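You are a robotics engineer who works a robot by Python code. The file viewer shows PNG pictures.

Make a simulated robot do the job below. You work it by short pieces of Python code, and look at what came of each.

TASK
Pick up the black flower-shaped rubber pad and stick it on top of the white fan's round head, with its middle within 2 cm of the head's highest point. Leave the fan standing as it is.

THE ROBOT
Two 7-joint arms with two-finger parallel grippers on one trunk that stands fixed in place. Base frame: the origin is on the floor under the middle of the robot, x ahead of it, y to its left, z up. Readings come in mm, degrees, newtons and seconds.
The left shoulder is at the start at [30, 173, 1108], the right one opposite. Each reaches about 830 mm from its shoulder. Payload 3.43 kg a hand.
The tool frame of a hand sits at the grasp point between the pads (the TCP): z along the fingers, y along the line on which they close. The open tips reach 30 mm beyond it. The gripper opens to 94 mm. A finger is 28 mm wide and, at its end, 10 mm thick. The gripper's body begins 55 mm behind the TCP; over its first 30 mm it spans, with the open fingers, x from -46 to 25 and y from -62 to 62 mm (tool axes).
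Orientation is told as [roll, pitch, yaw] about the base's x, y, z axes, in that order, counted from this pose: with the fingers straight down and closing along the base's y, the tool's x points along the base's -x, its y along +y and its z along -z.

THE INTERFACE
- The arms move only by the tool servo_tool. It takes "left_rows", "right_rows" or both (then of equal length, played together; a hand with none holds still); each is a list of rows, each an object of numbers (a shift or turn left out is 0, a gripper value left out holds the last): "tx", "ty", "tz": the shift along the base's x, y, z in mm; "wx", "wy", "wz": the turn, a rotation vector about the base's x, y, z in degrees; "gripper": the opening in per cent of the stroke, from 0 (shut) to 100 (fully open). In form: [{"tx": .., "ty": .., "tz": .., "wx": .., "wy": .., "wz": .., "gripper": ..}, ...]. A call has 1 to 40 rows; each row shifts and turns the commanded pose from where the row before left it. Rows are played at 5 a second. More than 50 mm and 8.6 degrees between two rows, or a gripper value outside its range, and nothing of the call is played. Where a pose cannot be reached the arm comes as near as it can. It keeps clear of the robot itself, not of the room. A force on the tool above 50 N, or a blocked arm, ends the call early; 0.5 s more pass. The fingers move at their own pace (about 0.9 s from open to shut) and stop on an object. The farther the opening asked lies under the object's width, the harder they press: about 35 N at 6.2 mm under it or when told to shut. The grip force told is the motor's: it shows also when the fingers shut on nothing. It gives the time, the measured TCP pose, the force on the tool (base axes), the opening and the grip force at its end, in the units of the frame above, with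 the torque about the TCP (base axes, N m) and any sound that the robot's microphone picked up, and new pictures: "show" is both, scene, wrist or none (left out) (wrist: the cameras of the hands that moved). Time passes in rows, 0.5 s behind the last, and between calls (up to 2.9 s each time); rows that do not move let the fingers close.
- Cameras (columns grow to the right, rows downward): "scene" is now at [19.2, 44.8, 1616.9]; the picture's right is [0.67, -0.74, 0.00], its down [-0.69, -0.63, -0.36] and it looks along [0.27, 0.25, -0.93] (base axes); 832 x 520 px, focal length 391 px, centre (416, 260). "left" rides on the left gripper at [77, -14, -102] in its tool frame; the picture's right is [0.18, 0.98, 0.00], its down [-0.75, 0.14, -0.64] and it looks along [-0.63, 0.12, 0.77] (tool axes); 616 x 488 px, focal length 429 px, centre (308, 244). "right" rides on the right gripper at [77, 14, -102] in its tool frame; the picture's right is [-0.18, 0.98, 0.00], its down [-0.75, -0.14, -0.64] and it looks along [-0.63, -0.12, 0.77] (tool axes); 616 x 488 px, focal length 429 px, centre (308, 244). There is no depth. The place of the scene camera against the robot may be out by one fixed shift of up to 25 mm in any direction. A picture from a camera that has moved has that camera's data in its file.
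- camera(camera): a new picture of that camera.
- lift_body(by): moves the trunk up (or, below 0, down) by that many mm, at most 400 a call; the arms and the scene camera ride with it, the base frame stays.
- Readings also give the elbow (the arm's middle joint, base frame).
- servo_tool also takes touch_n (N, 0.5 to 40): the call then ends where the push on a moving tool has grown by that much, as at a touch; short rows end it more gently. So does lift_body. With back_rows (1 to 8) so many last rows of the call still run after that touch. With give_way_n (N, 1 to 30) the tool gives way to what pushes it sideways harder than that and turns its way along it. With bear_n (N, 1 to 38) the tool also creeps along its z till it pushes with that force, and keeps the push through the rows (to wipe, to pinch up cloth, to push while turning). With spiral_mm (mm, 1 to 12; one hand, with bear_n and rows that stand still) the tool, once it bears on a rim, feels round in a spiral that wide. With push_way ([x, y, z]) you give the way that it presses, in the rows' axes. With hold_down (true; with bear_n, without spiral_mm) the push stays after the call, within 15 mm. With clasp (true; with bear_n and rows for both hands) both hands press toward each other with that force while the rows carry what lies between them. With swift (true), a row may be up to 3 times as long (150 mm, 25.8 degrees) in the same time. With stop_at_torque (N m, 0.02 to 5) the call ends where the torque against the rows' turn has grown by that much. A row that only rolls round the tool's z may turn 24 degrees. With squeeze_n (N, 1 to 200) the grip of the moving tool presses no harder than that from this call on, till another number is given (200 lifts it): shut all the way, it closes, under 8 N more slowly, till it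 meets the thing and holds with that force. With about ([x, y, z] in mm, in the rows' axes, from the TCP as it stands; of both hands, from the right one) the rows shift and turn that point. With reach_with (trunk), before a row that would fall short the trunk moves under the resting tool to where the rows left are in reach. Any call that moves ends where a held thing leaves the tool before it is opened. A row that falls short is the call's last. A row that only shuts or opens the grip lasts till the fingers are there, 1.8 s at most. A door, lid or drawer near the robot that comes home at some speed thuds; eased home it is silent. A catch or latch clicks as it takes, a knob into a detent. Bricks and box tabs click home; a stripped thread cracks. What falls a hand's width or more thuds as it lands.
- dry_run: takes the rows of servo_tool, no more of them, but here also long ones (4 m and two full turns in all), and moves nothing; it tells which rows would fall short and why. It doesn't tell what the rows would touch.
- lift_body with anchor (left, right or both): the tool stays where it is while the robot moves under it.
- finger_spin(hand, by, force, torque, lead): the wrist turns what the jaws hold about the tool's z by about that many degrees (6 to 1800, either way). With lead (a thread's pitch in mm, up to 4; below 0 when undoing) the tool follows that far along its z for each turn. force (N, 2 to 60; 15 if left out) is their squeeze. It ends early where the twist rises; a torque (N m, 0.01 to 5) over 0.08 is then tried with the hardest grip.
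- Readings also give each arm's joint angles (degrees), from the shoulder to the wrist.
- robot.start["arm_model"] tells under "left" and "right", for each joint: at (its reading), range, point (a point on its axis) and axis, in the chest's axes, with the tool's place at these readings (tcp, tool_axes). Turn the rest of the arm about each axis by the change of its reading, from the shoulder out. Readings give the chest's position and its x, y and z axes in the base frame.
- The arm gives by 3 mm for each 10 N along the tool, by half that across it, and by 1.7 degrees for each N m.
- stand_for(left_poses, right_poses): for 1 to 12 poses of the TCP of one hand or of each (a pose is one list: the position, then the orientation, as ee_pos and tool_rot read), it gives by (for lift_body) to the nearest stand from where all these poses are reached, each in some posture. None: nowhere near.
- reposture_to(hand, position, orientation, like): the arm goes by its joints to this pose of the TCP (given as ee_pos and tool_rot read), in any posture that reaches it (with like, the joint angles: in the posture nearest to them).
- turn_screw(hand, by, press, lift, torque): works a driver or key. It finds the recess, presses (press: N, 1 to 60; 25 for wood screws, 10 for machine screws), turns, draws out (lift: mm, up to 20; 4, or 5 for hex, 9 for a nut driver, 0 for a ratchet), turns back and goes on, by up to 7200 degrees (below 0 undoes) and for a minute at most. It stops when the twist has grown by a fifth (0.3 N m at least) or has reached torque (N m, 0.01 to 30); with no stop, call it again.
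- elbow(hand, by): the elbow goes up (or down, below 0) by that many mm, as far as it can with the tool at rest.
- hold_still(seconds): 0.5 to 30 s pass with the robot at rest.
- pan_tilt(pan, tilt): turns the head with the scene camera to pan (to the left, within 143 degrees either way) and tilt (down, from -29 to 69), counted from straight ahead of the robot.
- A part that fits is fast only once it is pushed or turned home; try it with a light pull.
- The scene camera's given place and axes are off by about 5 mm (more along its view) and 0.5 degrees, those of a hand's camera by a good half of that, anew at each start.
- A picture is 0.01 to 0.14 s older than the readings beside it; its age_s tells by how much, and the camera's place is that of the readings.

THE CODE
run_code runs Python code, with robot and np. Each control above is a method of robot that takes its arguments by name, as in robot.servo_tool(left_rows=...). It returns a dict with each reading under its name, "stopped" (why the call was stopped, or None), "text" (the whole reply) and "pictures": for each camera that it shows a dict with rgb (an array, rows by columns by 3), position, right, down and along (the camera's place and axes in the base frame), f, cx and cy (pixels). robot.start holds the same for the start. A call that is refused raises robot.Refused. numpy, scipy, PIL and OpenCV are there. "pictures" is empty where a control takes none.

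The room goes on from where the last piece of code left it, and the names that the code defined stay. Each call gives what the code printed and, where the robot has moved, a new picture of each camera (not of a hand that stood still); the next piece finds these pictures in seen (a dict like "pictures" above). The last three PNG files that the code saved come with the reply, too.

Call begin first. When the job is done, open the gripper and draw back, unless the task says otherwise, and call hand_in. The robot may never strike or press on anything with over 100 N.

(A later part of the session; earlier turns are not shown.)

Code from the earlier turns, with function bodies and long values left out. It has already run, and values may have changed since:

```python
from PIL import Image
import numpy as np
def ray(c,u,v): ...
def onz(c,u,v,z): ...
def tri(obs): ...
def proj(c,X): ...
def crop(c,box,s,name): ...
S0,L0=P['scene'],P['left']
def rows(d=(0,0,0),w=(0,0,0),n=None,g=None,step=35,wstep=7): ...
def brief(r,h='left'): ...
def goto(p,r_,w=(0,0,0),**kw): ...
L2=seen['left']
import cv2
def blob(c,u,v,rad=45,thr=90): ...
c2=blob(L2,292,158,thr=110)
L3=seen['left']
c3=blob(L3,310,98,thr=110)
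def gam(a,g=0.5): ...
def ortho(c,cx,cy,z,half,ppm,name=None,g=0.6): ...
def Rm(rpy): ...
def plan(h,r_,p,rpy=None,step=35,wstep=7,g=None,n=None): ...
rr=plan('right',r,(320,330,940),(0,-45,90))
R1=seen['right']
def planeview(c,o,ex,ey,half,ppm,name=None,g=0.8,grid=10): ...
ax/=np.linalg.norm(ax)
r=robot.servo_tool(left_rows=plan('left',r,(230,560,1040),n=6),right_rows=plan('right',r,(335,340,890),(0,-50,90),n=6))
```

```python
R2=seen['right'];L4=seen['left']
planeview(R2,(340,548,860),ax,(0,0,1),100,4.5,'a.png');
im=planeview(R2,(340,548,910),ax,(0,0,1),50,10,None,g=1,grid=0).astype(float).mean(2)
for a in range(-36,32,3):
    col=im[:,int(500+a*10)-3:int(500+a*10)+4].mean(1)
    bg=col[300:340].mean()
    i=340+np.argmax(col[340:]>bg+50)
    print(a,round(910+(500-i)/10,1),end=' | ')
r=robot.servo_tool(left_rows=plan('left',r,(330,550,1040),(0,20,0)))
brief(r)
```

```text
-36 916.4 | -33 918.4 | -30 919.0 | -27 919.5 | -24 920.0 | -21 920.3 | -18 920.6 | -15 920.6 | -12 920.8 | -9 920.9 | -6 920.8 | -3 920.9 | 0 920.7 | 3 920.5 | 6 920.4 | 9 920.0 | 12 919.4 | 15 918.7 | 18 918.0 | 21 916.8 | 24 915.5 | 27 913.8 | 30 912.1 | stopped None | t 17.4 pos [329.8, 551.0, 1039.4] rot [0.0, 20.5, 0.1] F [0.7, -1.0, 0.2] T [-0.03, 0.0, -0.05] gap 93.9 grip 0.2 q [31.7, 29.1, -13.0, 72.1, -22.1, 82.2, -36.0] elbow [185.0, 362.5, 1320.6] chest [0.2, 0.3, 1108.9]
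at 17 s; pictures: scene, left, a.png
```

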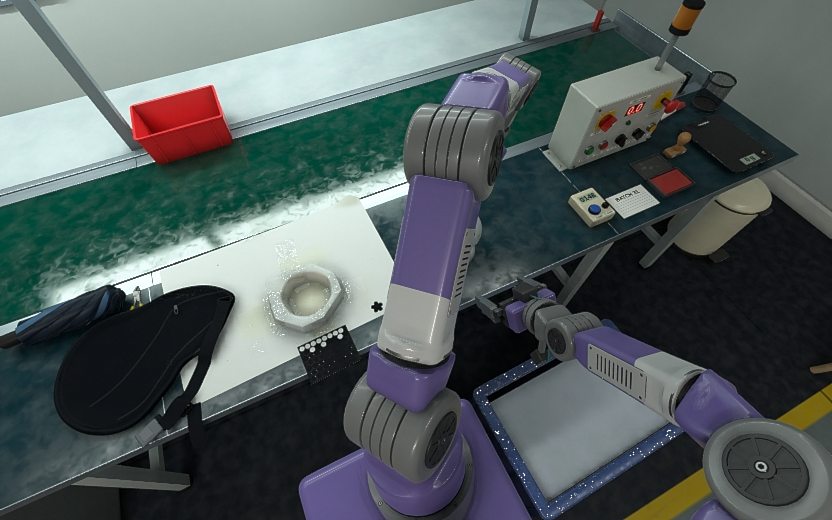

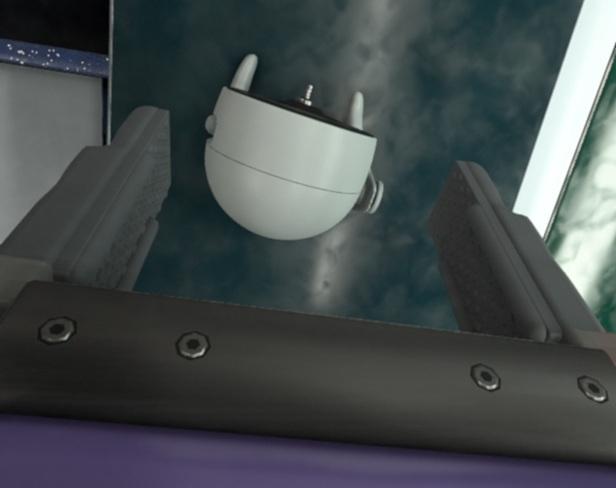

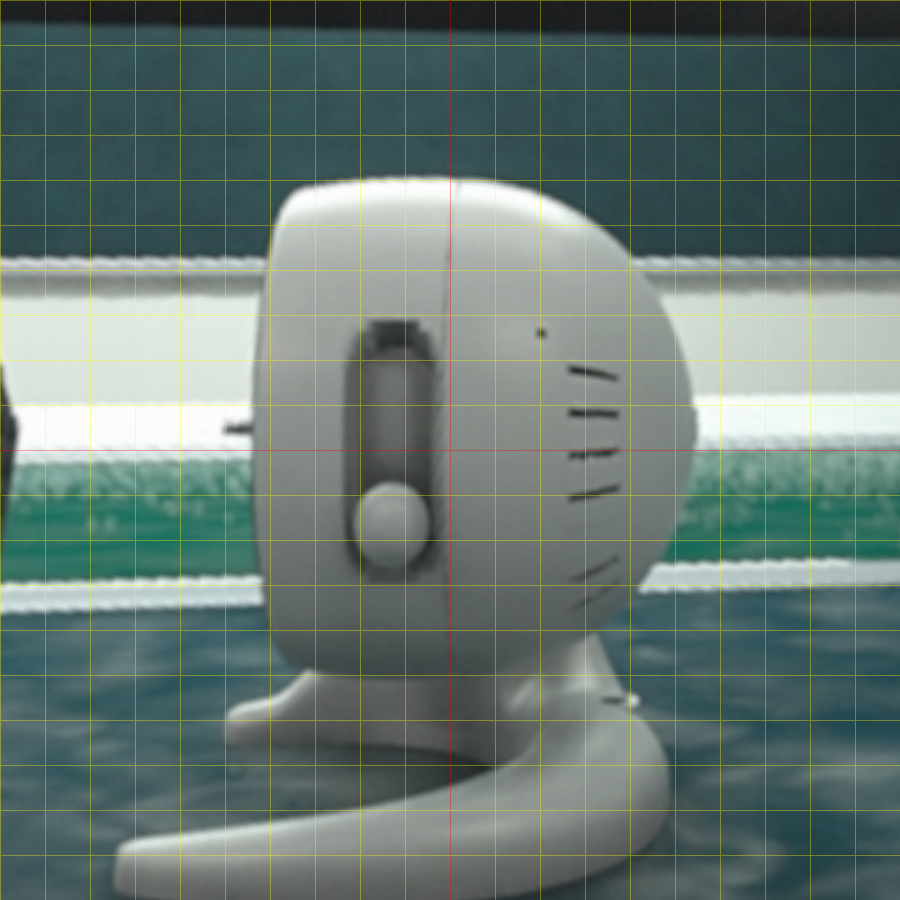

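```python
L5=seen['left']
from scipy.optimize import least_squares
def edge_pts(c,u0,v0,angs,rmin,rmax):
    g=cv2.GaussianBlur(c['rgb'].astype(np.float32).mean(2),(0,0),0.7)
    out=[]
    rs=np.arange(rmin,rmax,0.25)
    for a in np.radians(angs):
        us=(u0+rs*np.cos(a)).astype(np.float32);vs=(v0+rs*np.sin(a)).astype(np.float32)
        p=cv2.remap(g,us[None],vs[None],cv2.INTER_LINEAR)[0]
        dd=p[4:]-p[:-4]; i=np.argmin(dd)+2
        out.append((us[i],vs[i]))
    return out
E=[(L0,edge_pts(L0,298,212,np.arange(45,175,8),42,62)),(L4,edge_pts(L4,268,192,np.arange(45,175,8),62,85)),(L5,edge_pts(L5,288,158,np.arange(45,175,8),70,95))]
def res(x):
    o=[]
    for c,pts in E:
        for u,v in pts:
            p,d=ray(c,u,v); o.append(np.linalg.norm(np.cross(x[:3]-p,d))-x[3])
    return o
s=least_squares(res,[340,548,865,55],loss='soft_l1',f_scale=.5);print(s.x,np.std(s.fun))
print('pin tip',tri([(L4,286,136),(L5,310,86),(R2,391,198),(R1,370,166)]), tri([(L4,286,136),(L5,310,86)]))
planeview(L5,(340,548,866),(1,0,0),(0,1,0),80,5.5,'a.png');
planeview(L5,(340,548,920),(1,0,0),(0,1,0),80,5.5,'b.png');
```

```text
[335.7 546.9 865.8  55.4] 0.5387958152834827
pin tip (array([288.4, 554.6, 865.7]), [1.4505040270720595, 1.7502518753338718, 1.8719001046576322, 1.2455307029437799]) (array([286.8, 554.4, 865.6]), [0.49876775872944684, 0.49876775872947215])
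at 17 s; pictures: a.png, b.png
```

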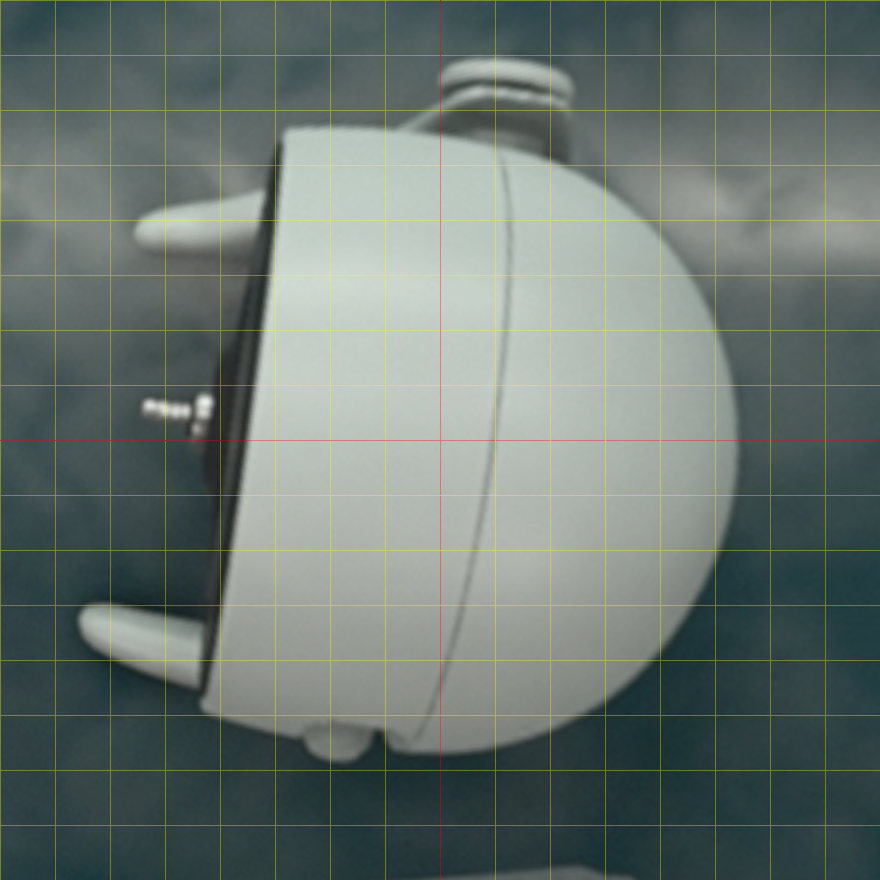

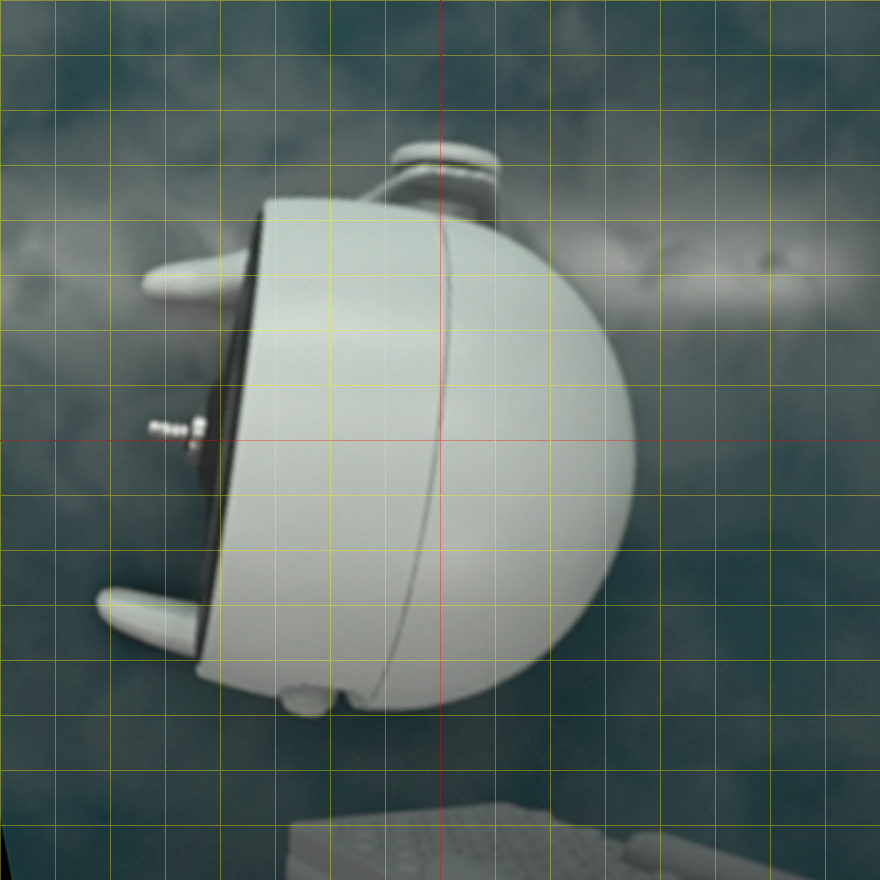

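```python
r=robot.servo_tool(left_rows=plan('left',r,(89,480,1020),(0,0,-4),g=48))
r=robot.servo_tool(left_rows=plan('left',r,(89,480,840),(0,0,-4),step=25)+rows(n=2))
brief(r)
```

```text
stopped None | t 22.0 pos [88.4, 480.0, 839.6] rot [0.2, 0.0, -3.8] F [0.5, 0.9, -0.3] T [-0.04, 0.03, 0.03] gap 45.0 grip 0.1 q [63.5, 20.8, -17.8, 131.9, 17.2, 8.6, -99.4] elbow [89.2, 398.6, 1330.6] chest [0.5, 0.4, 1108.9]
at 22 s; pictures: scene, left
```

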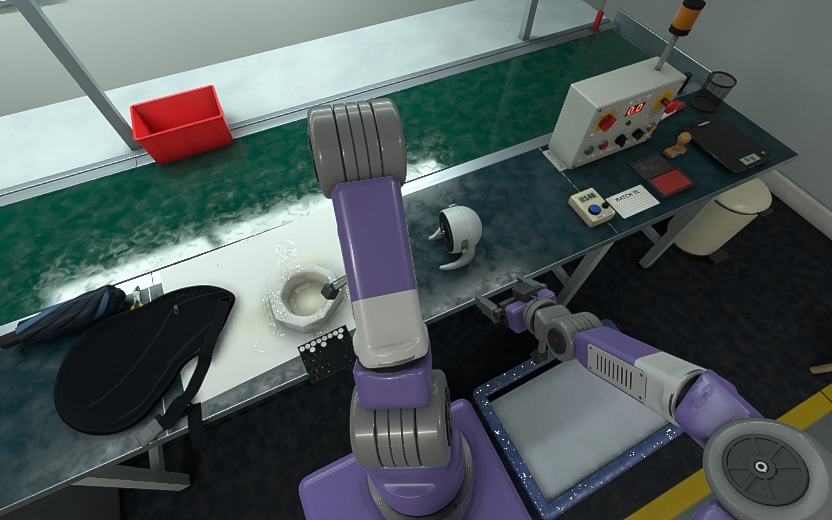

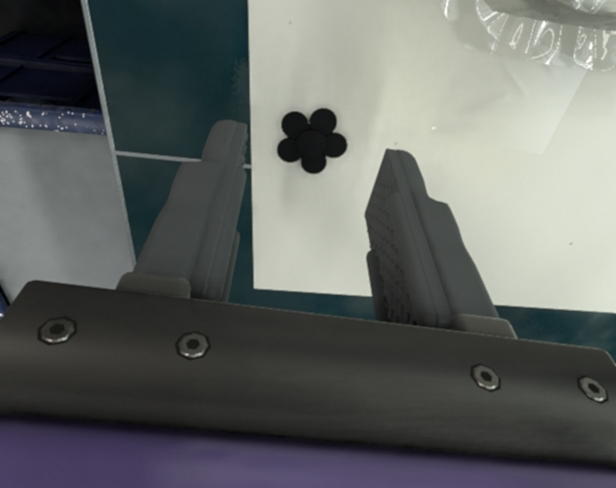

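```python
L6=seen['left']
c6=blob(L6,312,142,thr=110)
print(tri([(L2,*(c2[0])),(L3,*(c3[0])),(L6,*(c6[0]))]),tri([(L3,*(c3[0])),(L6,*(c6[0]))]))
print('mat corner',tri([(L2,251.5,248),(L3,251,234),(L6,253.5,288)]))
def toolR(r_,h='left'): return Rm(r_[h+'_tool_rot']).as_matrix()@np.diag([-1,1,-1])
def tp(r_,v,h='left'): return np.array(r_[h+'_ee_pos'])+toolR(r_,h)@np.array(v,float)
im=gam(L6['rgb'],0.7)[80:280,180:460]; im=cv2.resize(im,None,fx=4,fy=4,interpolation=cv2.INTER_CUBIC)
for y in (-22.5,22.5):
    for x in (-14,-7,0,7,14):
        u,v=proj(L6,tp(r,(x,y,30)));cv2.circle(im,(int((u-180+.5)*4),int((v-80+.5)*4)),3,(255,0,0),-1)
Image.fromarray(im).save('a.png')
planeview(L6,(89,480,783),(1,0,0),(0,1,0),30,14,'b.png',g=0.6,grid=5);
```

```text
(array([ 89.4, 480.1, 781.6]), [0.34051862377396985, 0.14533540538171794, 0.48408983487914947]) (array([ 90.8, 480.2, 778.1]), [0.25383256042589375, 0.2538325604260719])
mat corner (array([181.9, 460.9, 777.2]), [0.7694255309950618, 0.2056839844051475, 0.9748308419684132])
at 22 s; pictures: a.png, b.png
```

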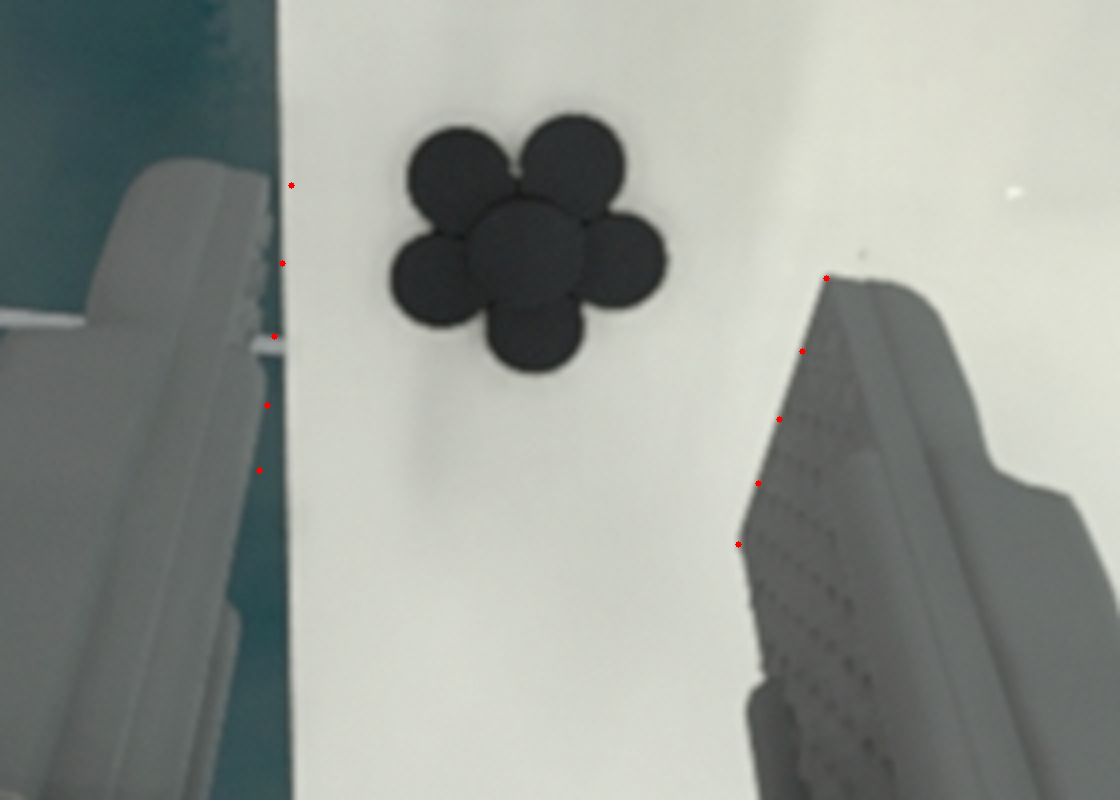

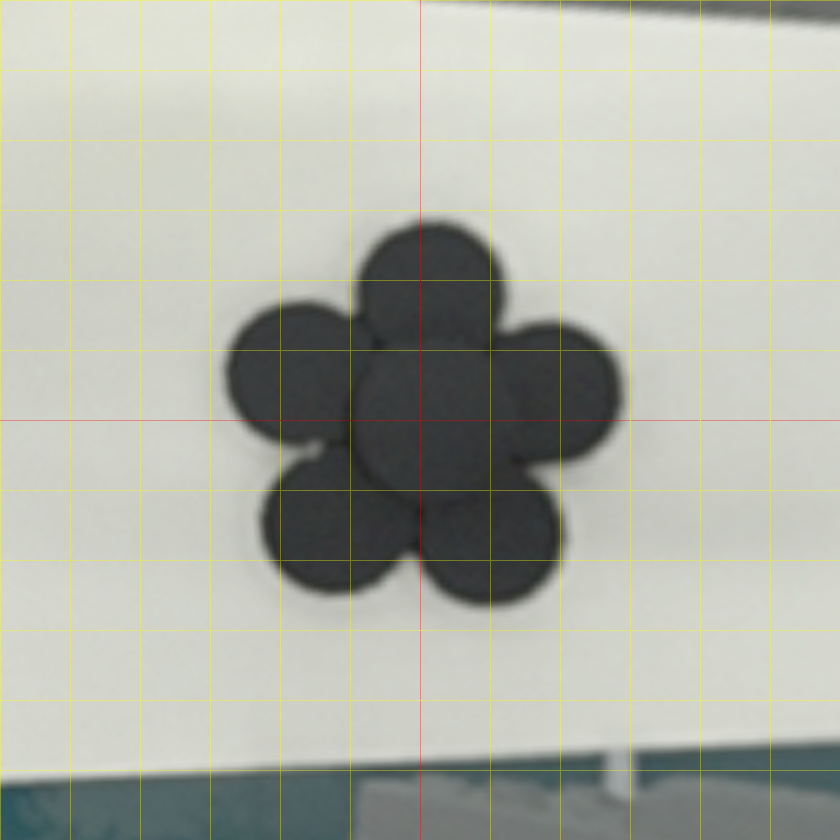

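```python
r=robot.servo_tool(left_rows=plan('left',r,(90,481.2,822),(0,0,-4),g=40,n=3)+rows(n=2))
brief(r)
r=robot.servo_tool(left_rows=rows((0,0,-18),n=24),touch_n=2.5)
print(r['text'])
```

```text
stopped None | t 23.0 pos [89.3, 481.2, 822.5] rot [0.2, 0.0, -3.8] F [-0.1, -0.2, -0.2] T [-0.01, 0.0, -0.02] gap 38.1 grip 0.0 q [66.7, 24.0, -14.3, 130.7, 18.1, 6.4, -100.3] elbow [90.0, 414.0, 1318.7] chest [0.4, 0.1, 1108.9]
clock: 26.9
left_ee_pos: [90.5, 481.9, 810.3]
left_tool_rot: [0.2, 0.0, -3.8]
left_wrist_force: [0.2, 0.9, 0.8]
left_wrist_torque: [0.01, -0.04, -0.02]
left_finger_gap: 38.1
left_grip_force: 0.1
left_joint angles: [68.8, 26.1, -12.1, 130.0, 18.3, 4.8, -100.6]
left_elbow: [84.0, 420.2, 1307.6]
right_ee_pos: [333.2, 337.9, 890.5]
right_tool_rot: [0.0, -49.8, 90.2]
right_wrist_force: [0.1, 0.2, -0.2]
right_wrist_torque: [-0.01, -0.01, -0.02]
right_finger_gap: 94.2
right_grip_force: 0.1
right_joint angles: [-26.7, 74.1, 23.9, 93.8, -46.6, -3.4, -12.9]
right_elbow: [308.2, -45.8, 1216.6]
left joints allow a turn about the tool's z of: [160.0, -330.0]
trunk travel left (down, up): [-225.0, 185.0]
chest position: [0.4, 0.1, 1108.9]
chest axes: [[1.0, 0.0, 0.0], [0.0, 1.0, 0.0001], [0.0, -0.0001, 1.0]]
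head pan, tilt: [64.9, 58.0]
stopped in row 17 (left hand): the force on the tool changed by as much as was asked; the commanded pose now lies on the row's line, as far along as the tool got
at 27 s; pictures: scene, left
```

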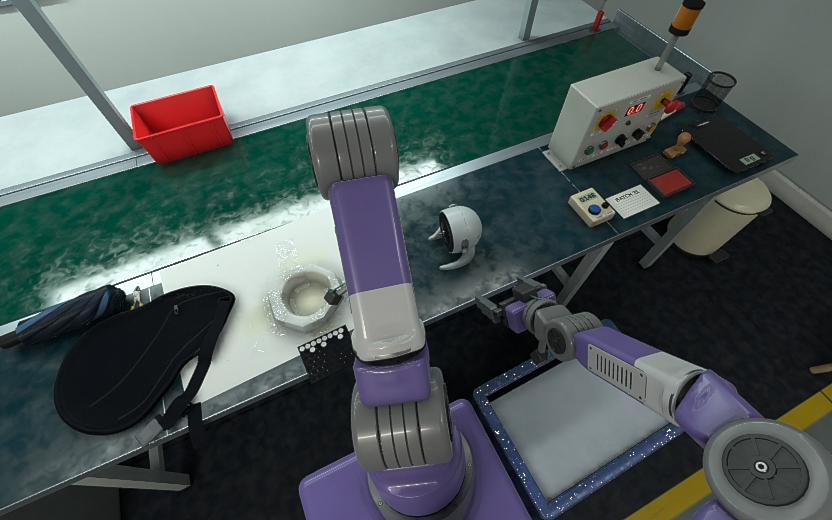

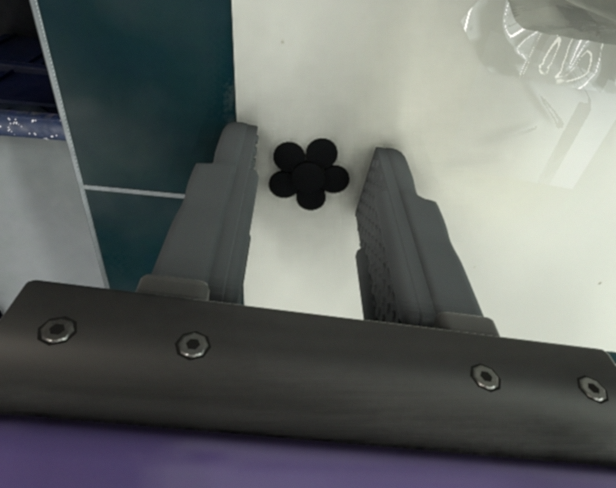

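```python
L7=seen['left']
r=robot.servo_tool(left_rows=rows((0,0,0.3),n=1)+rows(n=2))
brief(r)
r=robot.servo_tool(left_rows=rows(n=8,g=0),squeeze_n=8,show='wrist')
brief(r)
crop(r['pictures']['left'],(230,100,400,250),6,'a.png')
```

```text
stopped None | t 27.5 pos [90.6, 481.9, 810.2] rot [0.2, 0.0, -3.8] F [-0.1, 0.5, 0.5] T [-0.02, 0.02, 0.0] gap 38.1 grip 0.1 q [68.8, 26.1, -12.1, 130.1, 18.3, 4.8, -100.6] elbow [84.0, 420.2, 1307.6] chest [0.4, 0.2, 1108.9]
stopped None | t 30.3 pos [90.6, 482.2, 810.3] rot [0.2, 0.0, -3.8] F [0.3, 0.6, 0.2] T [0.02, 0.04, -0.02] gap 27.3 grip 4.9 q [68.8, 26.1, -12.1, 130.1, 18.3, 4.8, -100.6] elbow [83.7, 420.7, 1310.9] chest [0.4, 0.3, 1108.9]
at 30 s; pictures: scene, left, a.png
```

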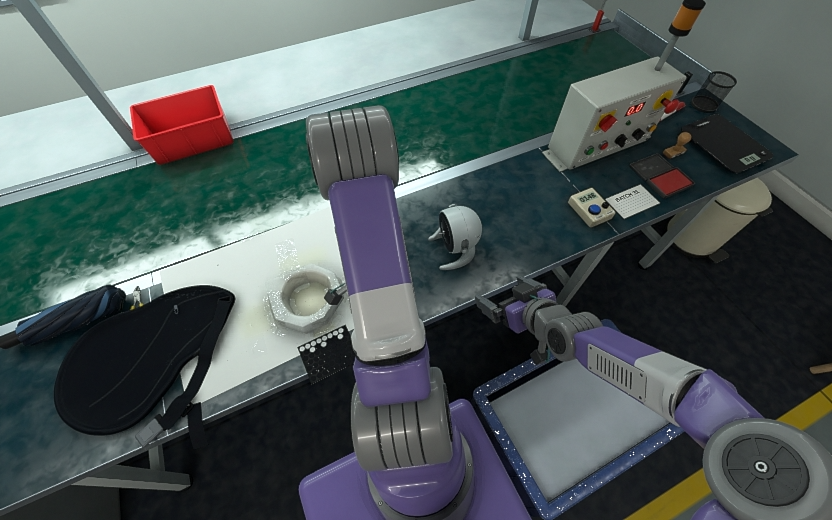

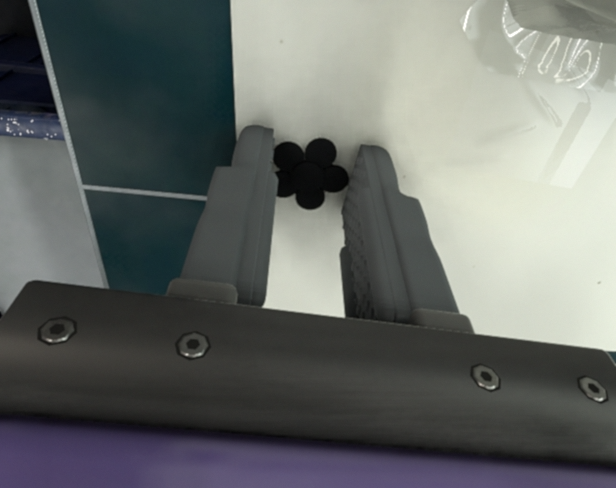

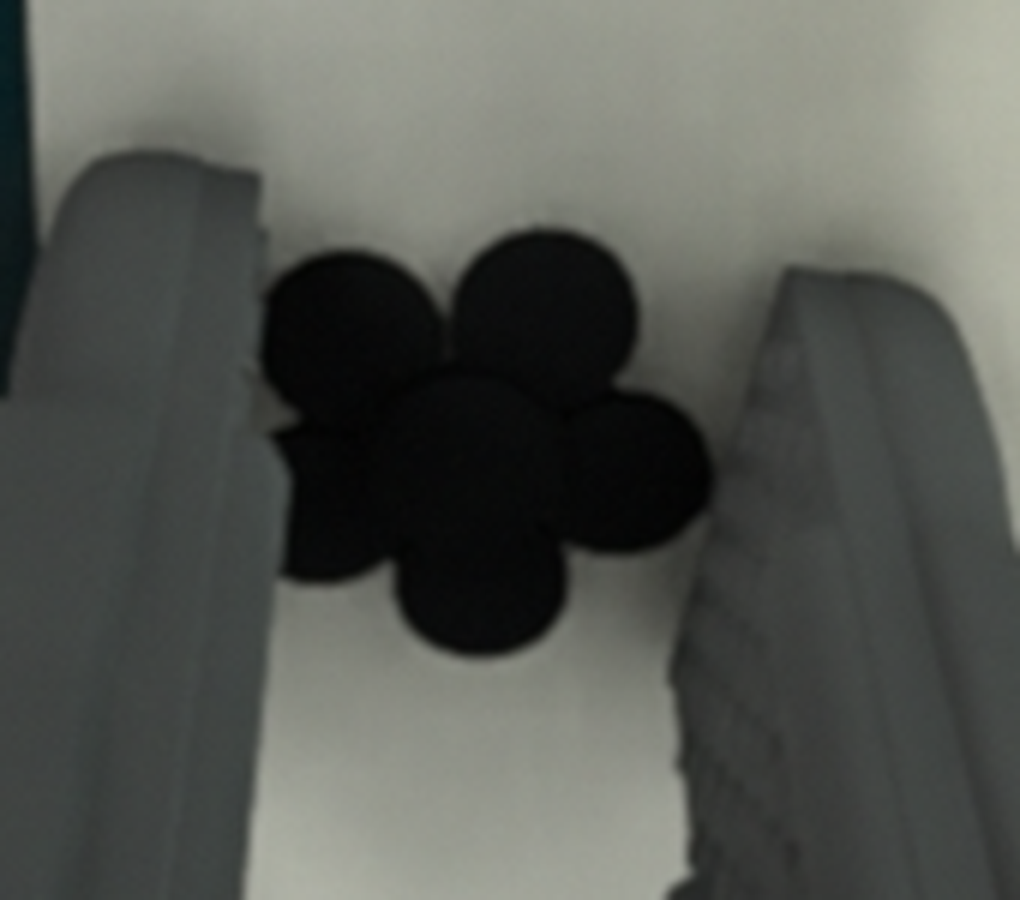

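```python
L8=seen['left']
r=robot.hold_still(seconds=0.7);brief(r)
r=robot.servo_tool(left_rows=rows((0,0,5),n=5)+rows((0,0,15),n=4)+rows(n=2),show='wrist')
brief(r)
crop(r['pictures']['left'],(230,100,400,250),6,'a.png')
```

```text
stopped None | t 31.0 pos [90.6, 482.2, 810.3] rot [0.2, 0.0, -3.8] F [0.6, 1.1, 0.3] T [0.05, 0.01, 0.0] gap 27.3 grip 4.7 q [68.8, 26.0, -12.1, 130.1, 18.3, 4.8, -100.6] elbow [83.7, 420.7, 1310.9] chest [0.4, 0.3, 1108.9]
stopped stopped in row 4 (left hand): the held thing left the tool; the commanded pose is now the measured one | t 32.2 pos [89.5, 480.2, 813.5] rot [0.2, 0.0, -3.8] F [0.9, 0.0, -1.0] T [0.03, 0.01, -0.01] gap 18.3 grip 0.1 q [68.7, 25.6, -12.3, 130.5, 18.2, 4.9, -100.6] elbow [86.6, 417.9, 1313.9] chest [0.3, 0.2, 1108.9]
at 33 s; pictures: scene, left, a.png
```

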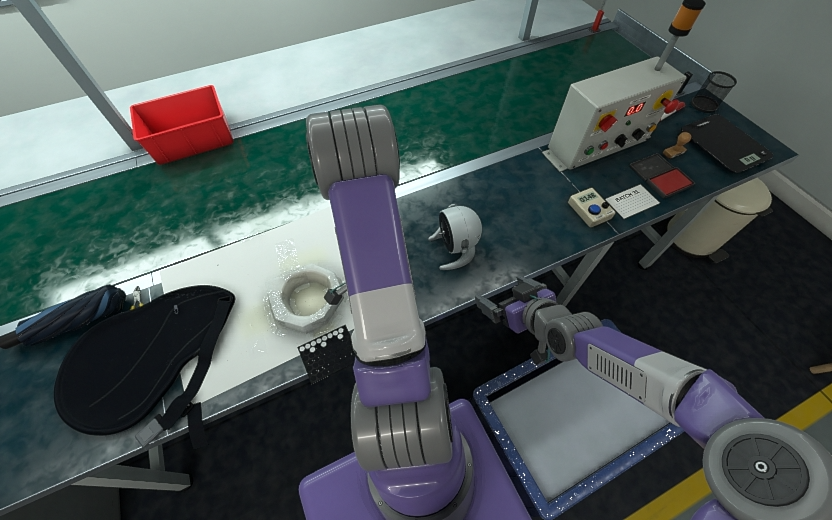

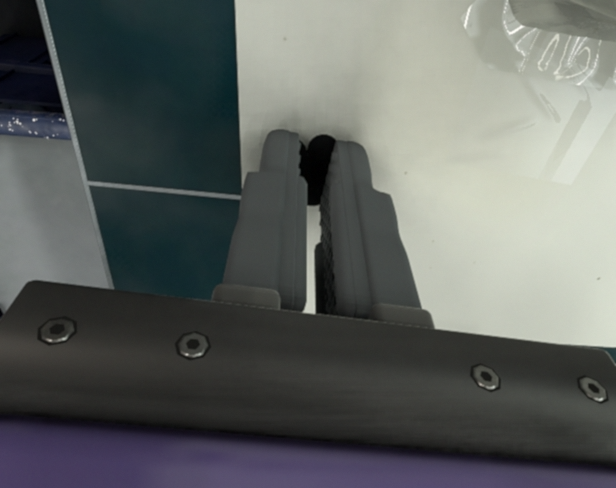

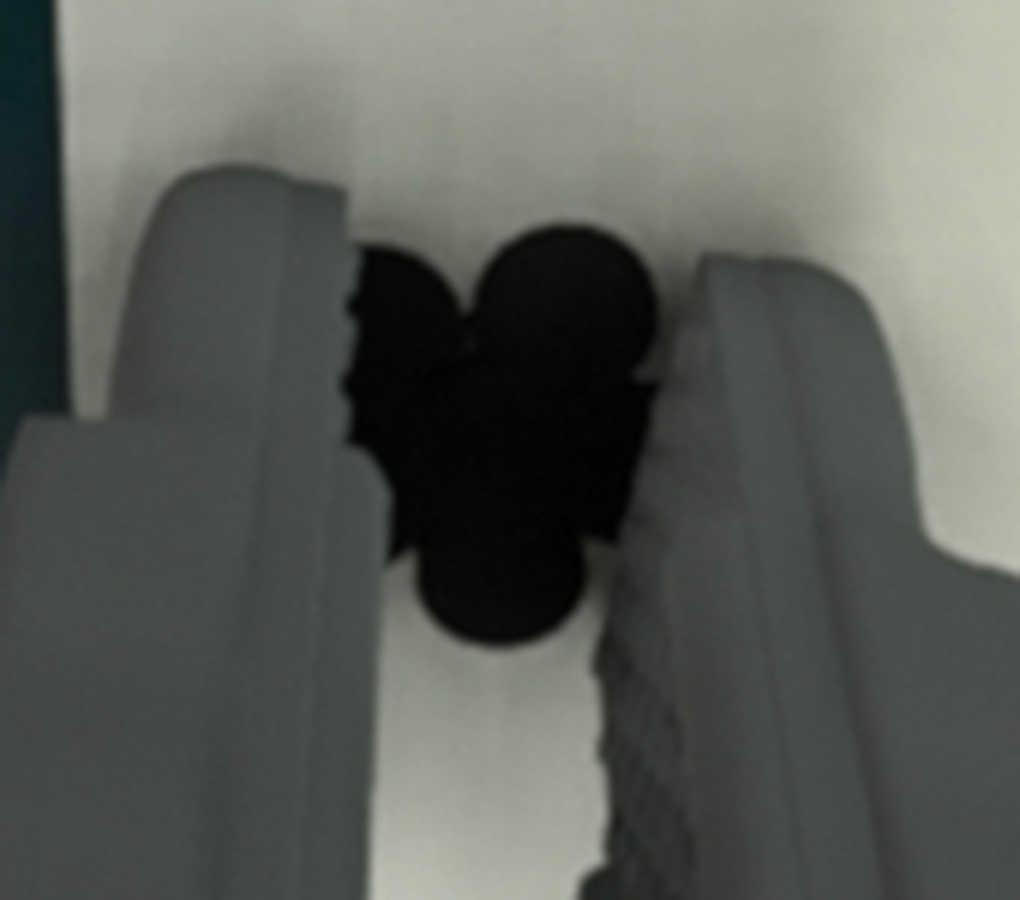

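```python
r=robot.servo_tool(left_rows=rows((0,0,8),n=2)+rows(n=4,g=42)+rows(n=2),show='wrist')
brief(r)
L9=r['pictures']['left']
a=planeview(L7,(90,481,781.5),(1,0,0),(0,1,0),22,12,None,g=0.5,grid=5)
b=planeview(L9,(90,481,781.5),(1,0,0),(0,1,0),22,12,None,g=0.5,grid=5)
Image.fromarray(np.hstack([a,b])).save('a.png')
Image.fromarray(gam(L9['rgb'],0.4)).crop((260,115,360,215)).resize((900,900),Image.LANCZOS).save('b.png')
```

```text
stopped None | t 35.1 pos [89.1, 480.4, 822.1] rot [0.3, -0.1, -3.8] F [0.2, -0.6, -0.3] T [-0.05, 0.0, 0.02] gap 39.0 grip 0.1 q [67.2, 24.0, -13.8, 131.0, 17.7, 6.0, -100.0] elbow [84.1, 412.6, 1320.7] chest [0.4, 0.2, 1108.9]
at 35 s; pictures: scene, left, a.png, b.png
```

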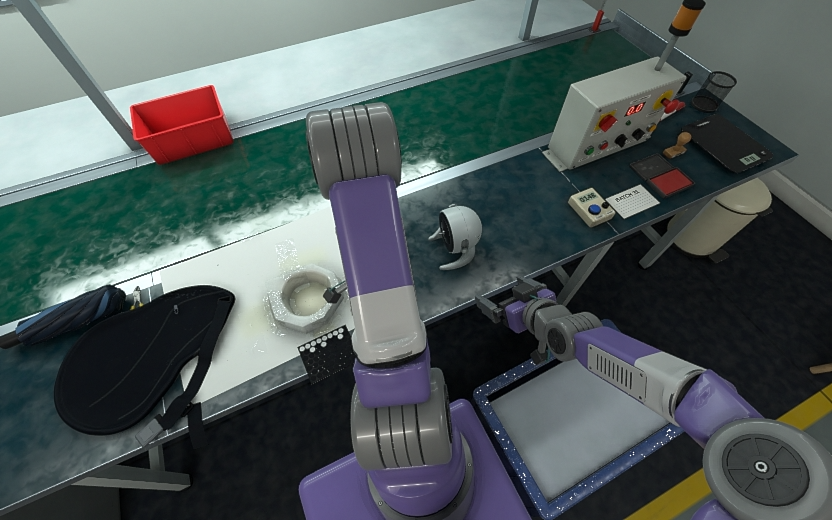

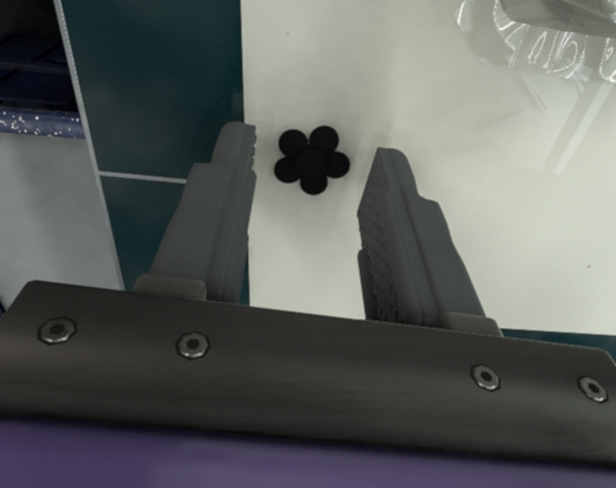

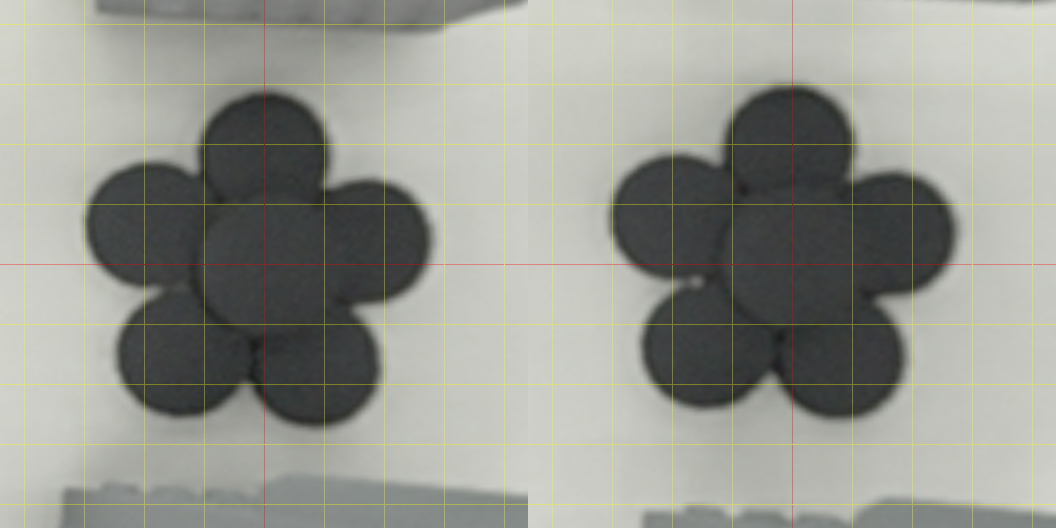

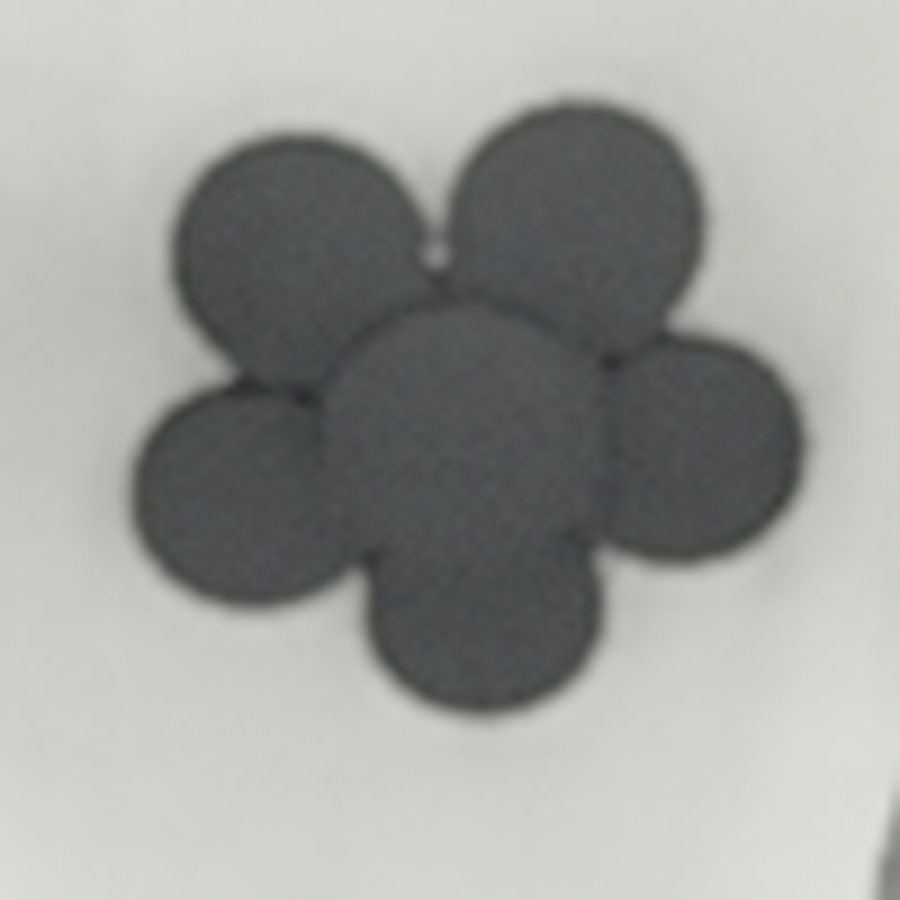

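```python
r=robot.hold_still(seconds=1.5);F0=np.array(r['left_wrist_force']);print('F0',F0)
r=robot.servo_tool(left_rows=rows((0.6,0.6,-8),n=4,g=36)+rows(n=4));brief(r)
for i in range(12):
    r=robot.servo_tool(left_rows=rows((0,0,-0.6),n=1)+rows(n=5))
    F=np.array(r['left_wrist_force'])
    print(i,r['left_ee_pos'],r['left_tool_rot'],F,r['left_wrist_torque'])
    if F[2]-F0[2]>2.5: break
print(r['text'])
```

```text
F0 [ 0.9  0.2 -0.4]
stopped None | t 38.8 pos [90.1, 480.6, 813.8] rot [0.3, -0.1, -3.8] F [-0.8, -0.3, -0.4] T [-0.02, 0.02, -0.01] gap 37.1 grip 0.0 q [68.4, 25.6, -12.5, 130.3, 17.9, 5.0, -100.2] elbow [88.5, 419.5, 1310.6] chest [0.4, 0.2, 1108.9]
0 [90.1, 480.5, 813.3] [0.3, -0.1, -3.8] [-0.5  1.   0. ] [-0.02, -0.02, 0.0]
1 [89.6, 479.9, 812.0] [0.3, -0.1, -3.8] [-0.3 -0.2 -0.6] [0.02, 0.0, 0.01]
2 [89.6, 479.9, 812.0] [0.3, -0.1, -3.8] [ 0.1  0.2 -0.2] [0.0, -0.01, -0.01]
3 [89.5, 481.2, 811.0] [0.3, -0.1, -3.8] [-0.5  0.   0.5] [0.01, 0.02, 0.02]
4 [89.5, 481.2, 811.1] [0.3, -0.1, -3.8] [-0.7  1.3 -0.1] [0.01, -0.03, 0.03]
5 [89.5, 481.3, 810.9] [0.2, 0.0, -3.8] [0.3 0.1 3. ] [-0.06, 0.03, 0.01]
clock: 46.6
left_ee_pos: [89.5, 481.3, 810.9]
left_tool_rot: [0.2, 0.0, -3.8]
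left_wrist_force: [0.3, 0.1, 3.0]
left_mean force: [0.02, -0.29, 2.63]
left_wrist_torque: [-0.06, 0.03, 0.01]
left_finger_gap: 34.0
left_grip_force: 0.1
left_joint angles: [68.7, 26.1, -12.1, 130.1, 17.9, 4.7, -100.2]
left_elbow: [87.4, 420.9, 1307.0]
right_ee_pos: [333.7, 338.9, 890.6]
right_tool_rot: [0.0, -49.8, 90.2]
right_wrist_force: [-0.5, 0.1, 0.4]
right_mean force: [0.08, -0.18, 0.02]
right_wrist_torque: [0.06, 0.01, 0.02]
right_finger_gap: 94.2
right_grip_force: 0.1
right_joint angles: [-26.7, 74.1, 23.9, 93.8, -46.6, -3.4, -12.9]
right_elbow: [308.2, -45.8, 1216.6]
left joints allow a turn about the tool's z of: [160.0, -330.0]
trunk travel left (down, up): [-225.0, 185.0]
chest position: [0.4, 0.1, 1108.9]
chest axes: [[1.0, 0.0, 0.0], [0.0, 1.0, 0.0002], [0.0, -0.0002, 1.0]]
head pan, tilt: [64.9, 58.0]
at 47 s; pictures: scene, left
```

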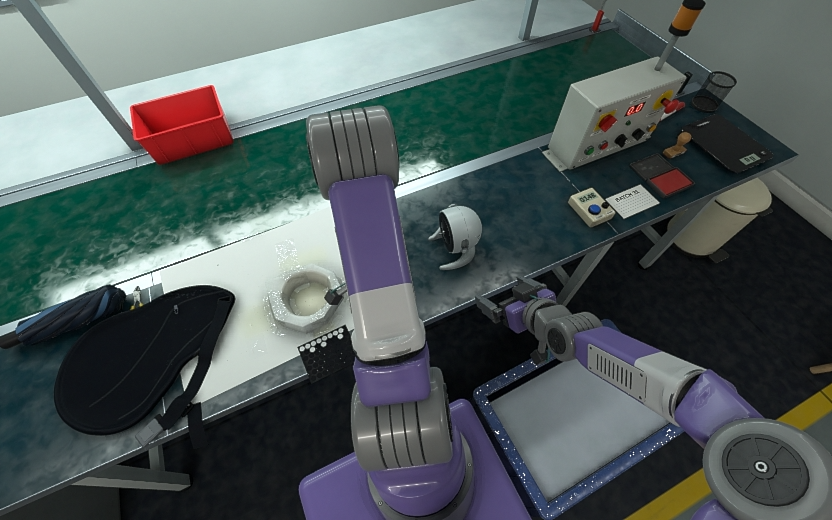

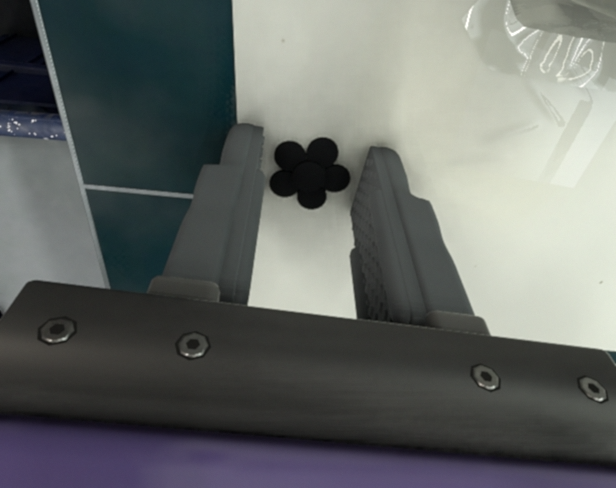

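```python
def mf(r): print('  stopped',r['stopped'],'pos',r['left_ee_pos'],'rot',r['left_tool_rot'],'meanF',r.get('left_mean force'),'T',r['left_wrist_torque'],'gap',r['left_finger_gap'],'grip',r['left_grip_force'])
r=robot.servo_tool(left_rows=rows(n=8,g=0),squeeze_n=16);mf(r)
r=robot.servo_tool(left_rows=rows(n=6),show='wrist');mf(r)
La=r['pictures']['left']
Image.fromarray(gam(La['rgb'],0.5)).crop((230,100,400,250)).resize((1020,900),Image.LANCZOS).save('a.png')
```

```text
stopped None pos [89.5, 481.5, 811.0] rot [0.3, 0.0, -3.8] meanF [0.79, 1.22, 3.1] T [0.0, -0.02, 0.0] gap 26.7 grip 12.9
  stopped None pos [89.5, 481.5, 811.0] rot [0.3, 0.0, -3.8] meanF [1.0, 1.53, 3.07] T [-0.03, 0.03, 0.02] gap 26.7 grip 13.1
at 50 s; pictures: scene, left, a.png
```

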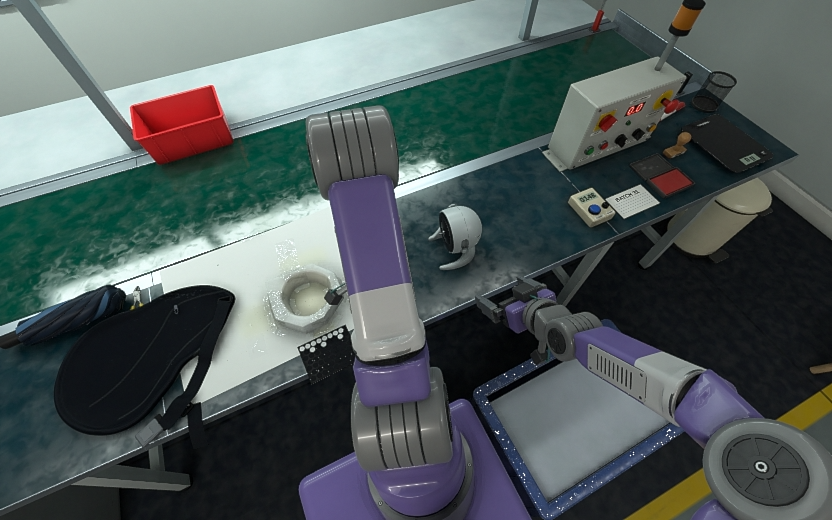

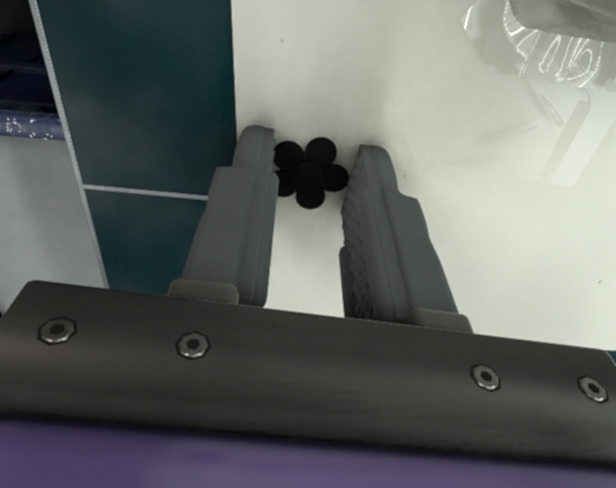

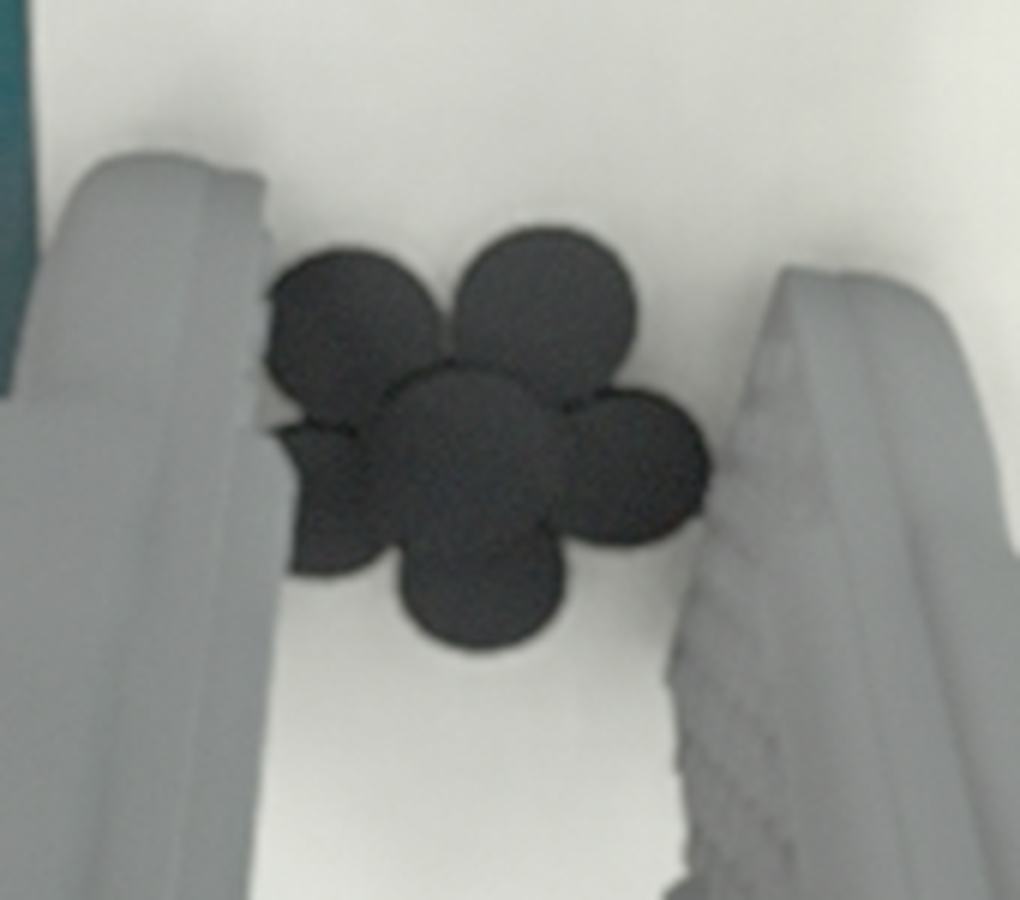

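```python
for i in range(10):
    r=robot.servo_tool(left_rows=rows((0,0,0.6),n=1)+rows(n=5));mf(r)
    if r['stopped'] or r['left_finger_gap']<25.5: break
r=robot.servo_tool(left_rows=rows(n=2),show='wrist');mf(r)
Lb=r['pictures']['left']
Image.fromarray(gam(Lb['rgb'],0.5)).crop((230,100,400,250)).resize((1020,900),Image.LANCZOS).save('a.png')
```

```text
stopped None pos [89.5, 481.5, 811.0] rot [0.3, 0.0, -3.8] meanF [1.09, 1.49, 3.19] T [-0.01, -0.01, 0.01] gap 26.7 grip 12.9
  stopped None pos [89.3, 479.6, 810.7] rot [0.2, 0.0, -3.8] meanF [-0.31, 0.08, 0.16] T [-0.01, -0.01, 0.01] gap 26.7 grip 13.2
  stopped None pos [91.2, 481.0, 812.5] rot [0.2, 0.0, -3.8] meanF [0.05, -0.05, -0.06] T [0.01, 0.0, 0.02] gap 26.7 grip 13.5
  stopped None pos [91.2, 481.0, 812.5] rot [0.2, 0.0, -3.8] meanF [-0.22, 0.23, -0.12] T [-0.04, -0.02, 0.01] gap 26.7 grip 13.4
  stopped None pos [90.2, 480.5, 812.9] rot [0.2, 0.0, -3.8] meanF [0.16, 0.32, 0.07] T [-0.02, 0.0, 0.0] gap 26.7 grip 13.1
  stopped None pos [90.2, 480.4, 812.9] rot [0.2, 0.0, -3.8] meanF [-0.21, 0.05, -0.08] T [0.02, 0.0, 0.03] gap 26.7 grip 13.4
  stopped None pos [90.5, 479.5, 814.5] rot [0.2, 0.0, -3.8] meanF [-0.02, 0.11, 0.23] T [0.04, 0.01, 0.0] gap 26.7 grip 13.1
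  stopped None pos [90.8, 480.6, 814.5] rot [0.2, 0.0, -3.8] meanF [-0.07, 0.07, 0.03] T [0.01, 0.0, -0.03] gap 26.7 grip 13.1
  stopped None pos [90.8, 480.6, 814.5] rot [0.2, 0.0, -3.8] meanF [0.07, 0.29, 0.18] T [0.01, 0.03, 0.05] gap 26.7 grip 13.0
  stopped None pos [89.7, 479.9, 816.3] rot [0.2, 0.0, -3.8] meanF [0.21, -0.1, 0.03] T [-0.02, 0.01, 0.01] gap 26.7 grip 13.5
  stopped None pos [89.7, 479.9, 816.3] rot [0.2, 0.0, -3.8] meanF [0.24, -0.52, 0.23] T [-0.01, 0.03, 0.0] gap 26.7 grip 13.1
at 64 s; pictures: scene, left, a.png
```

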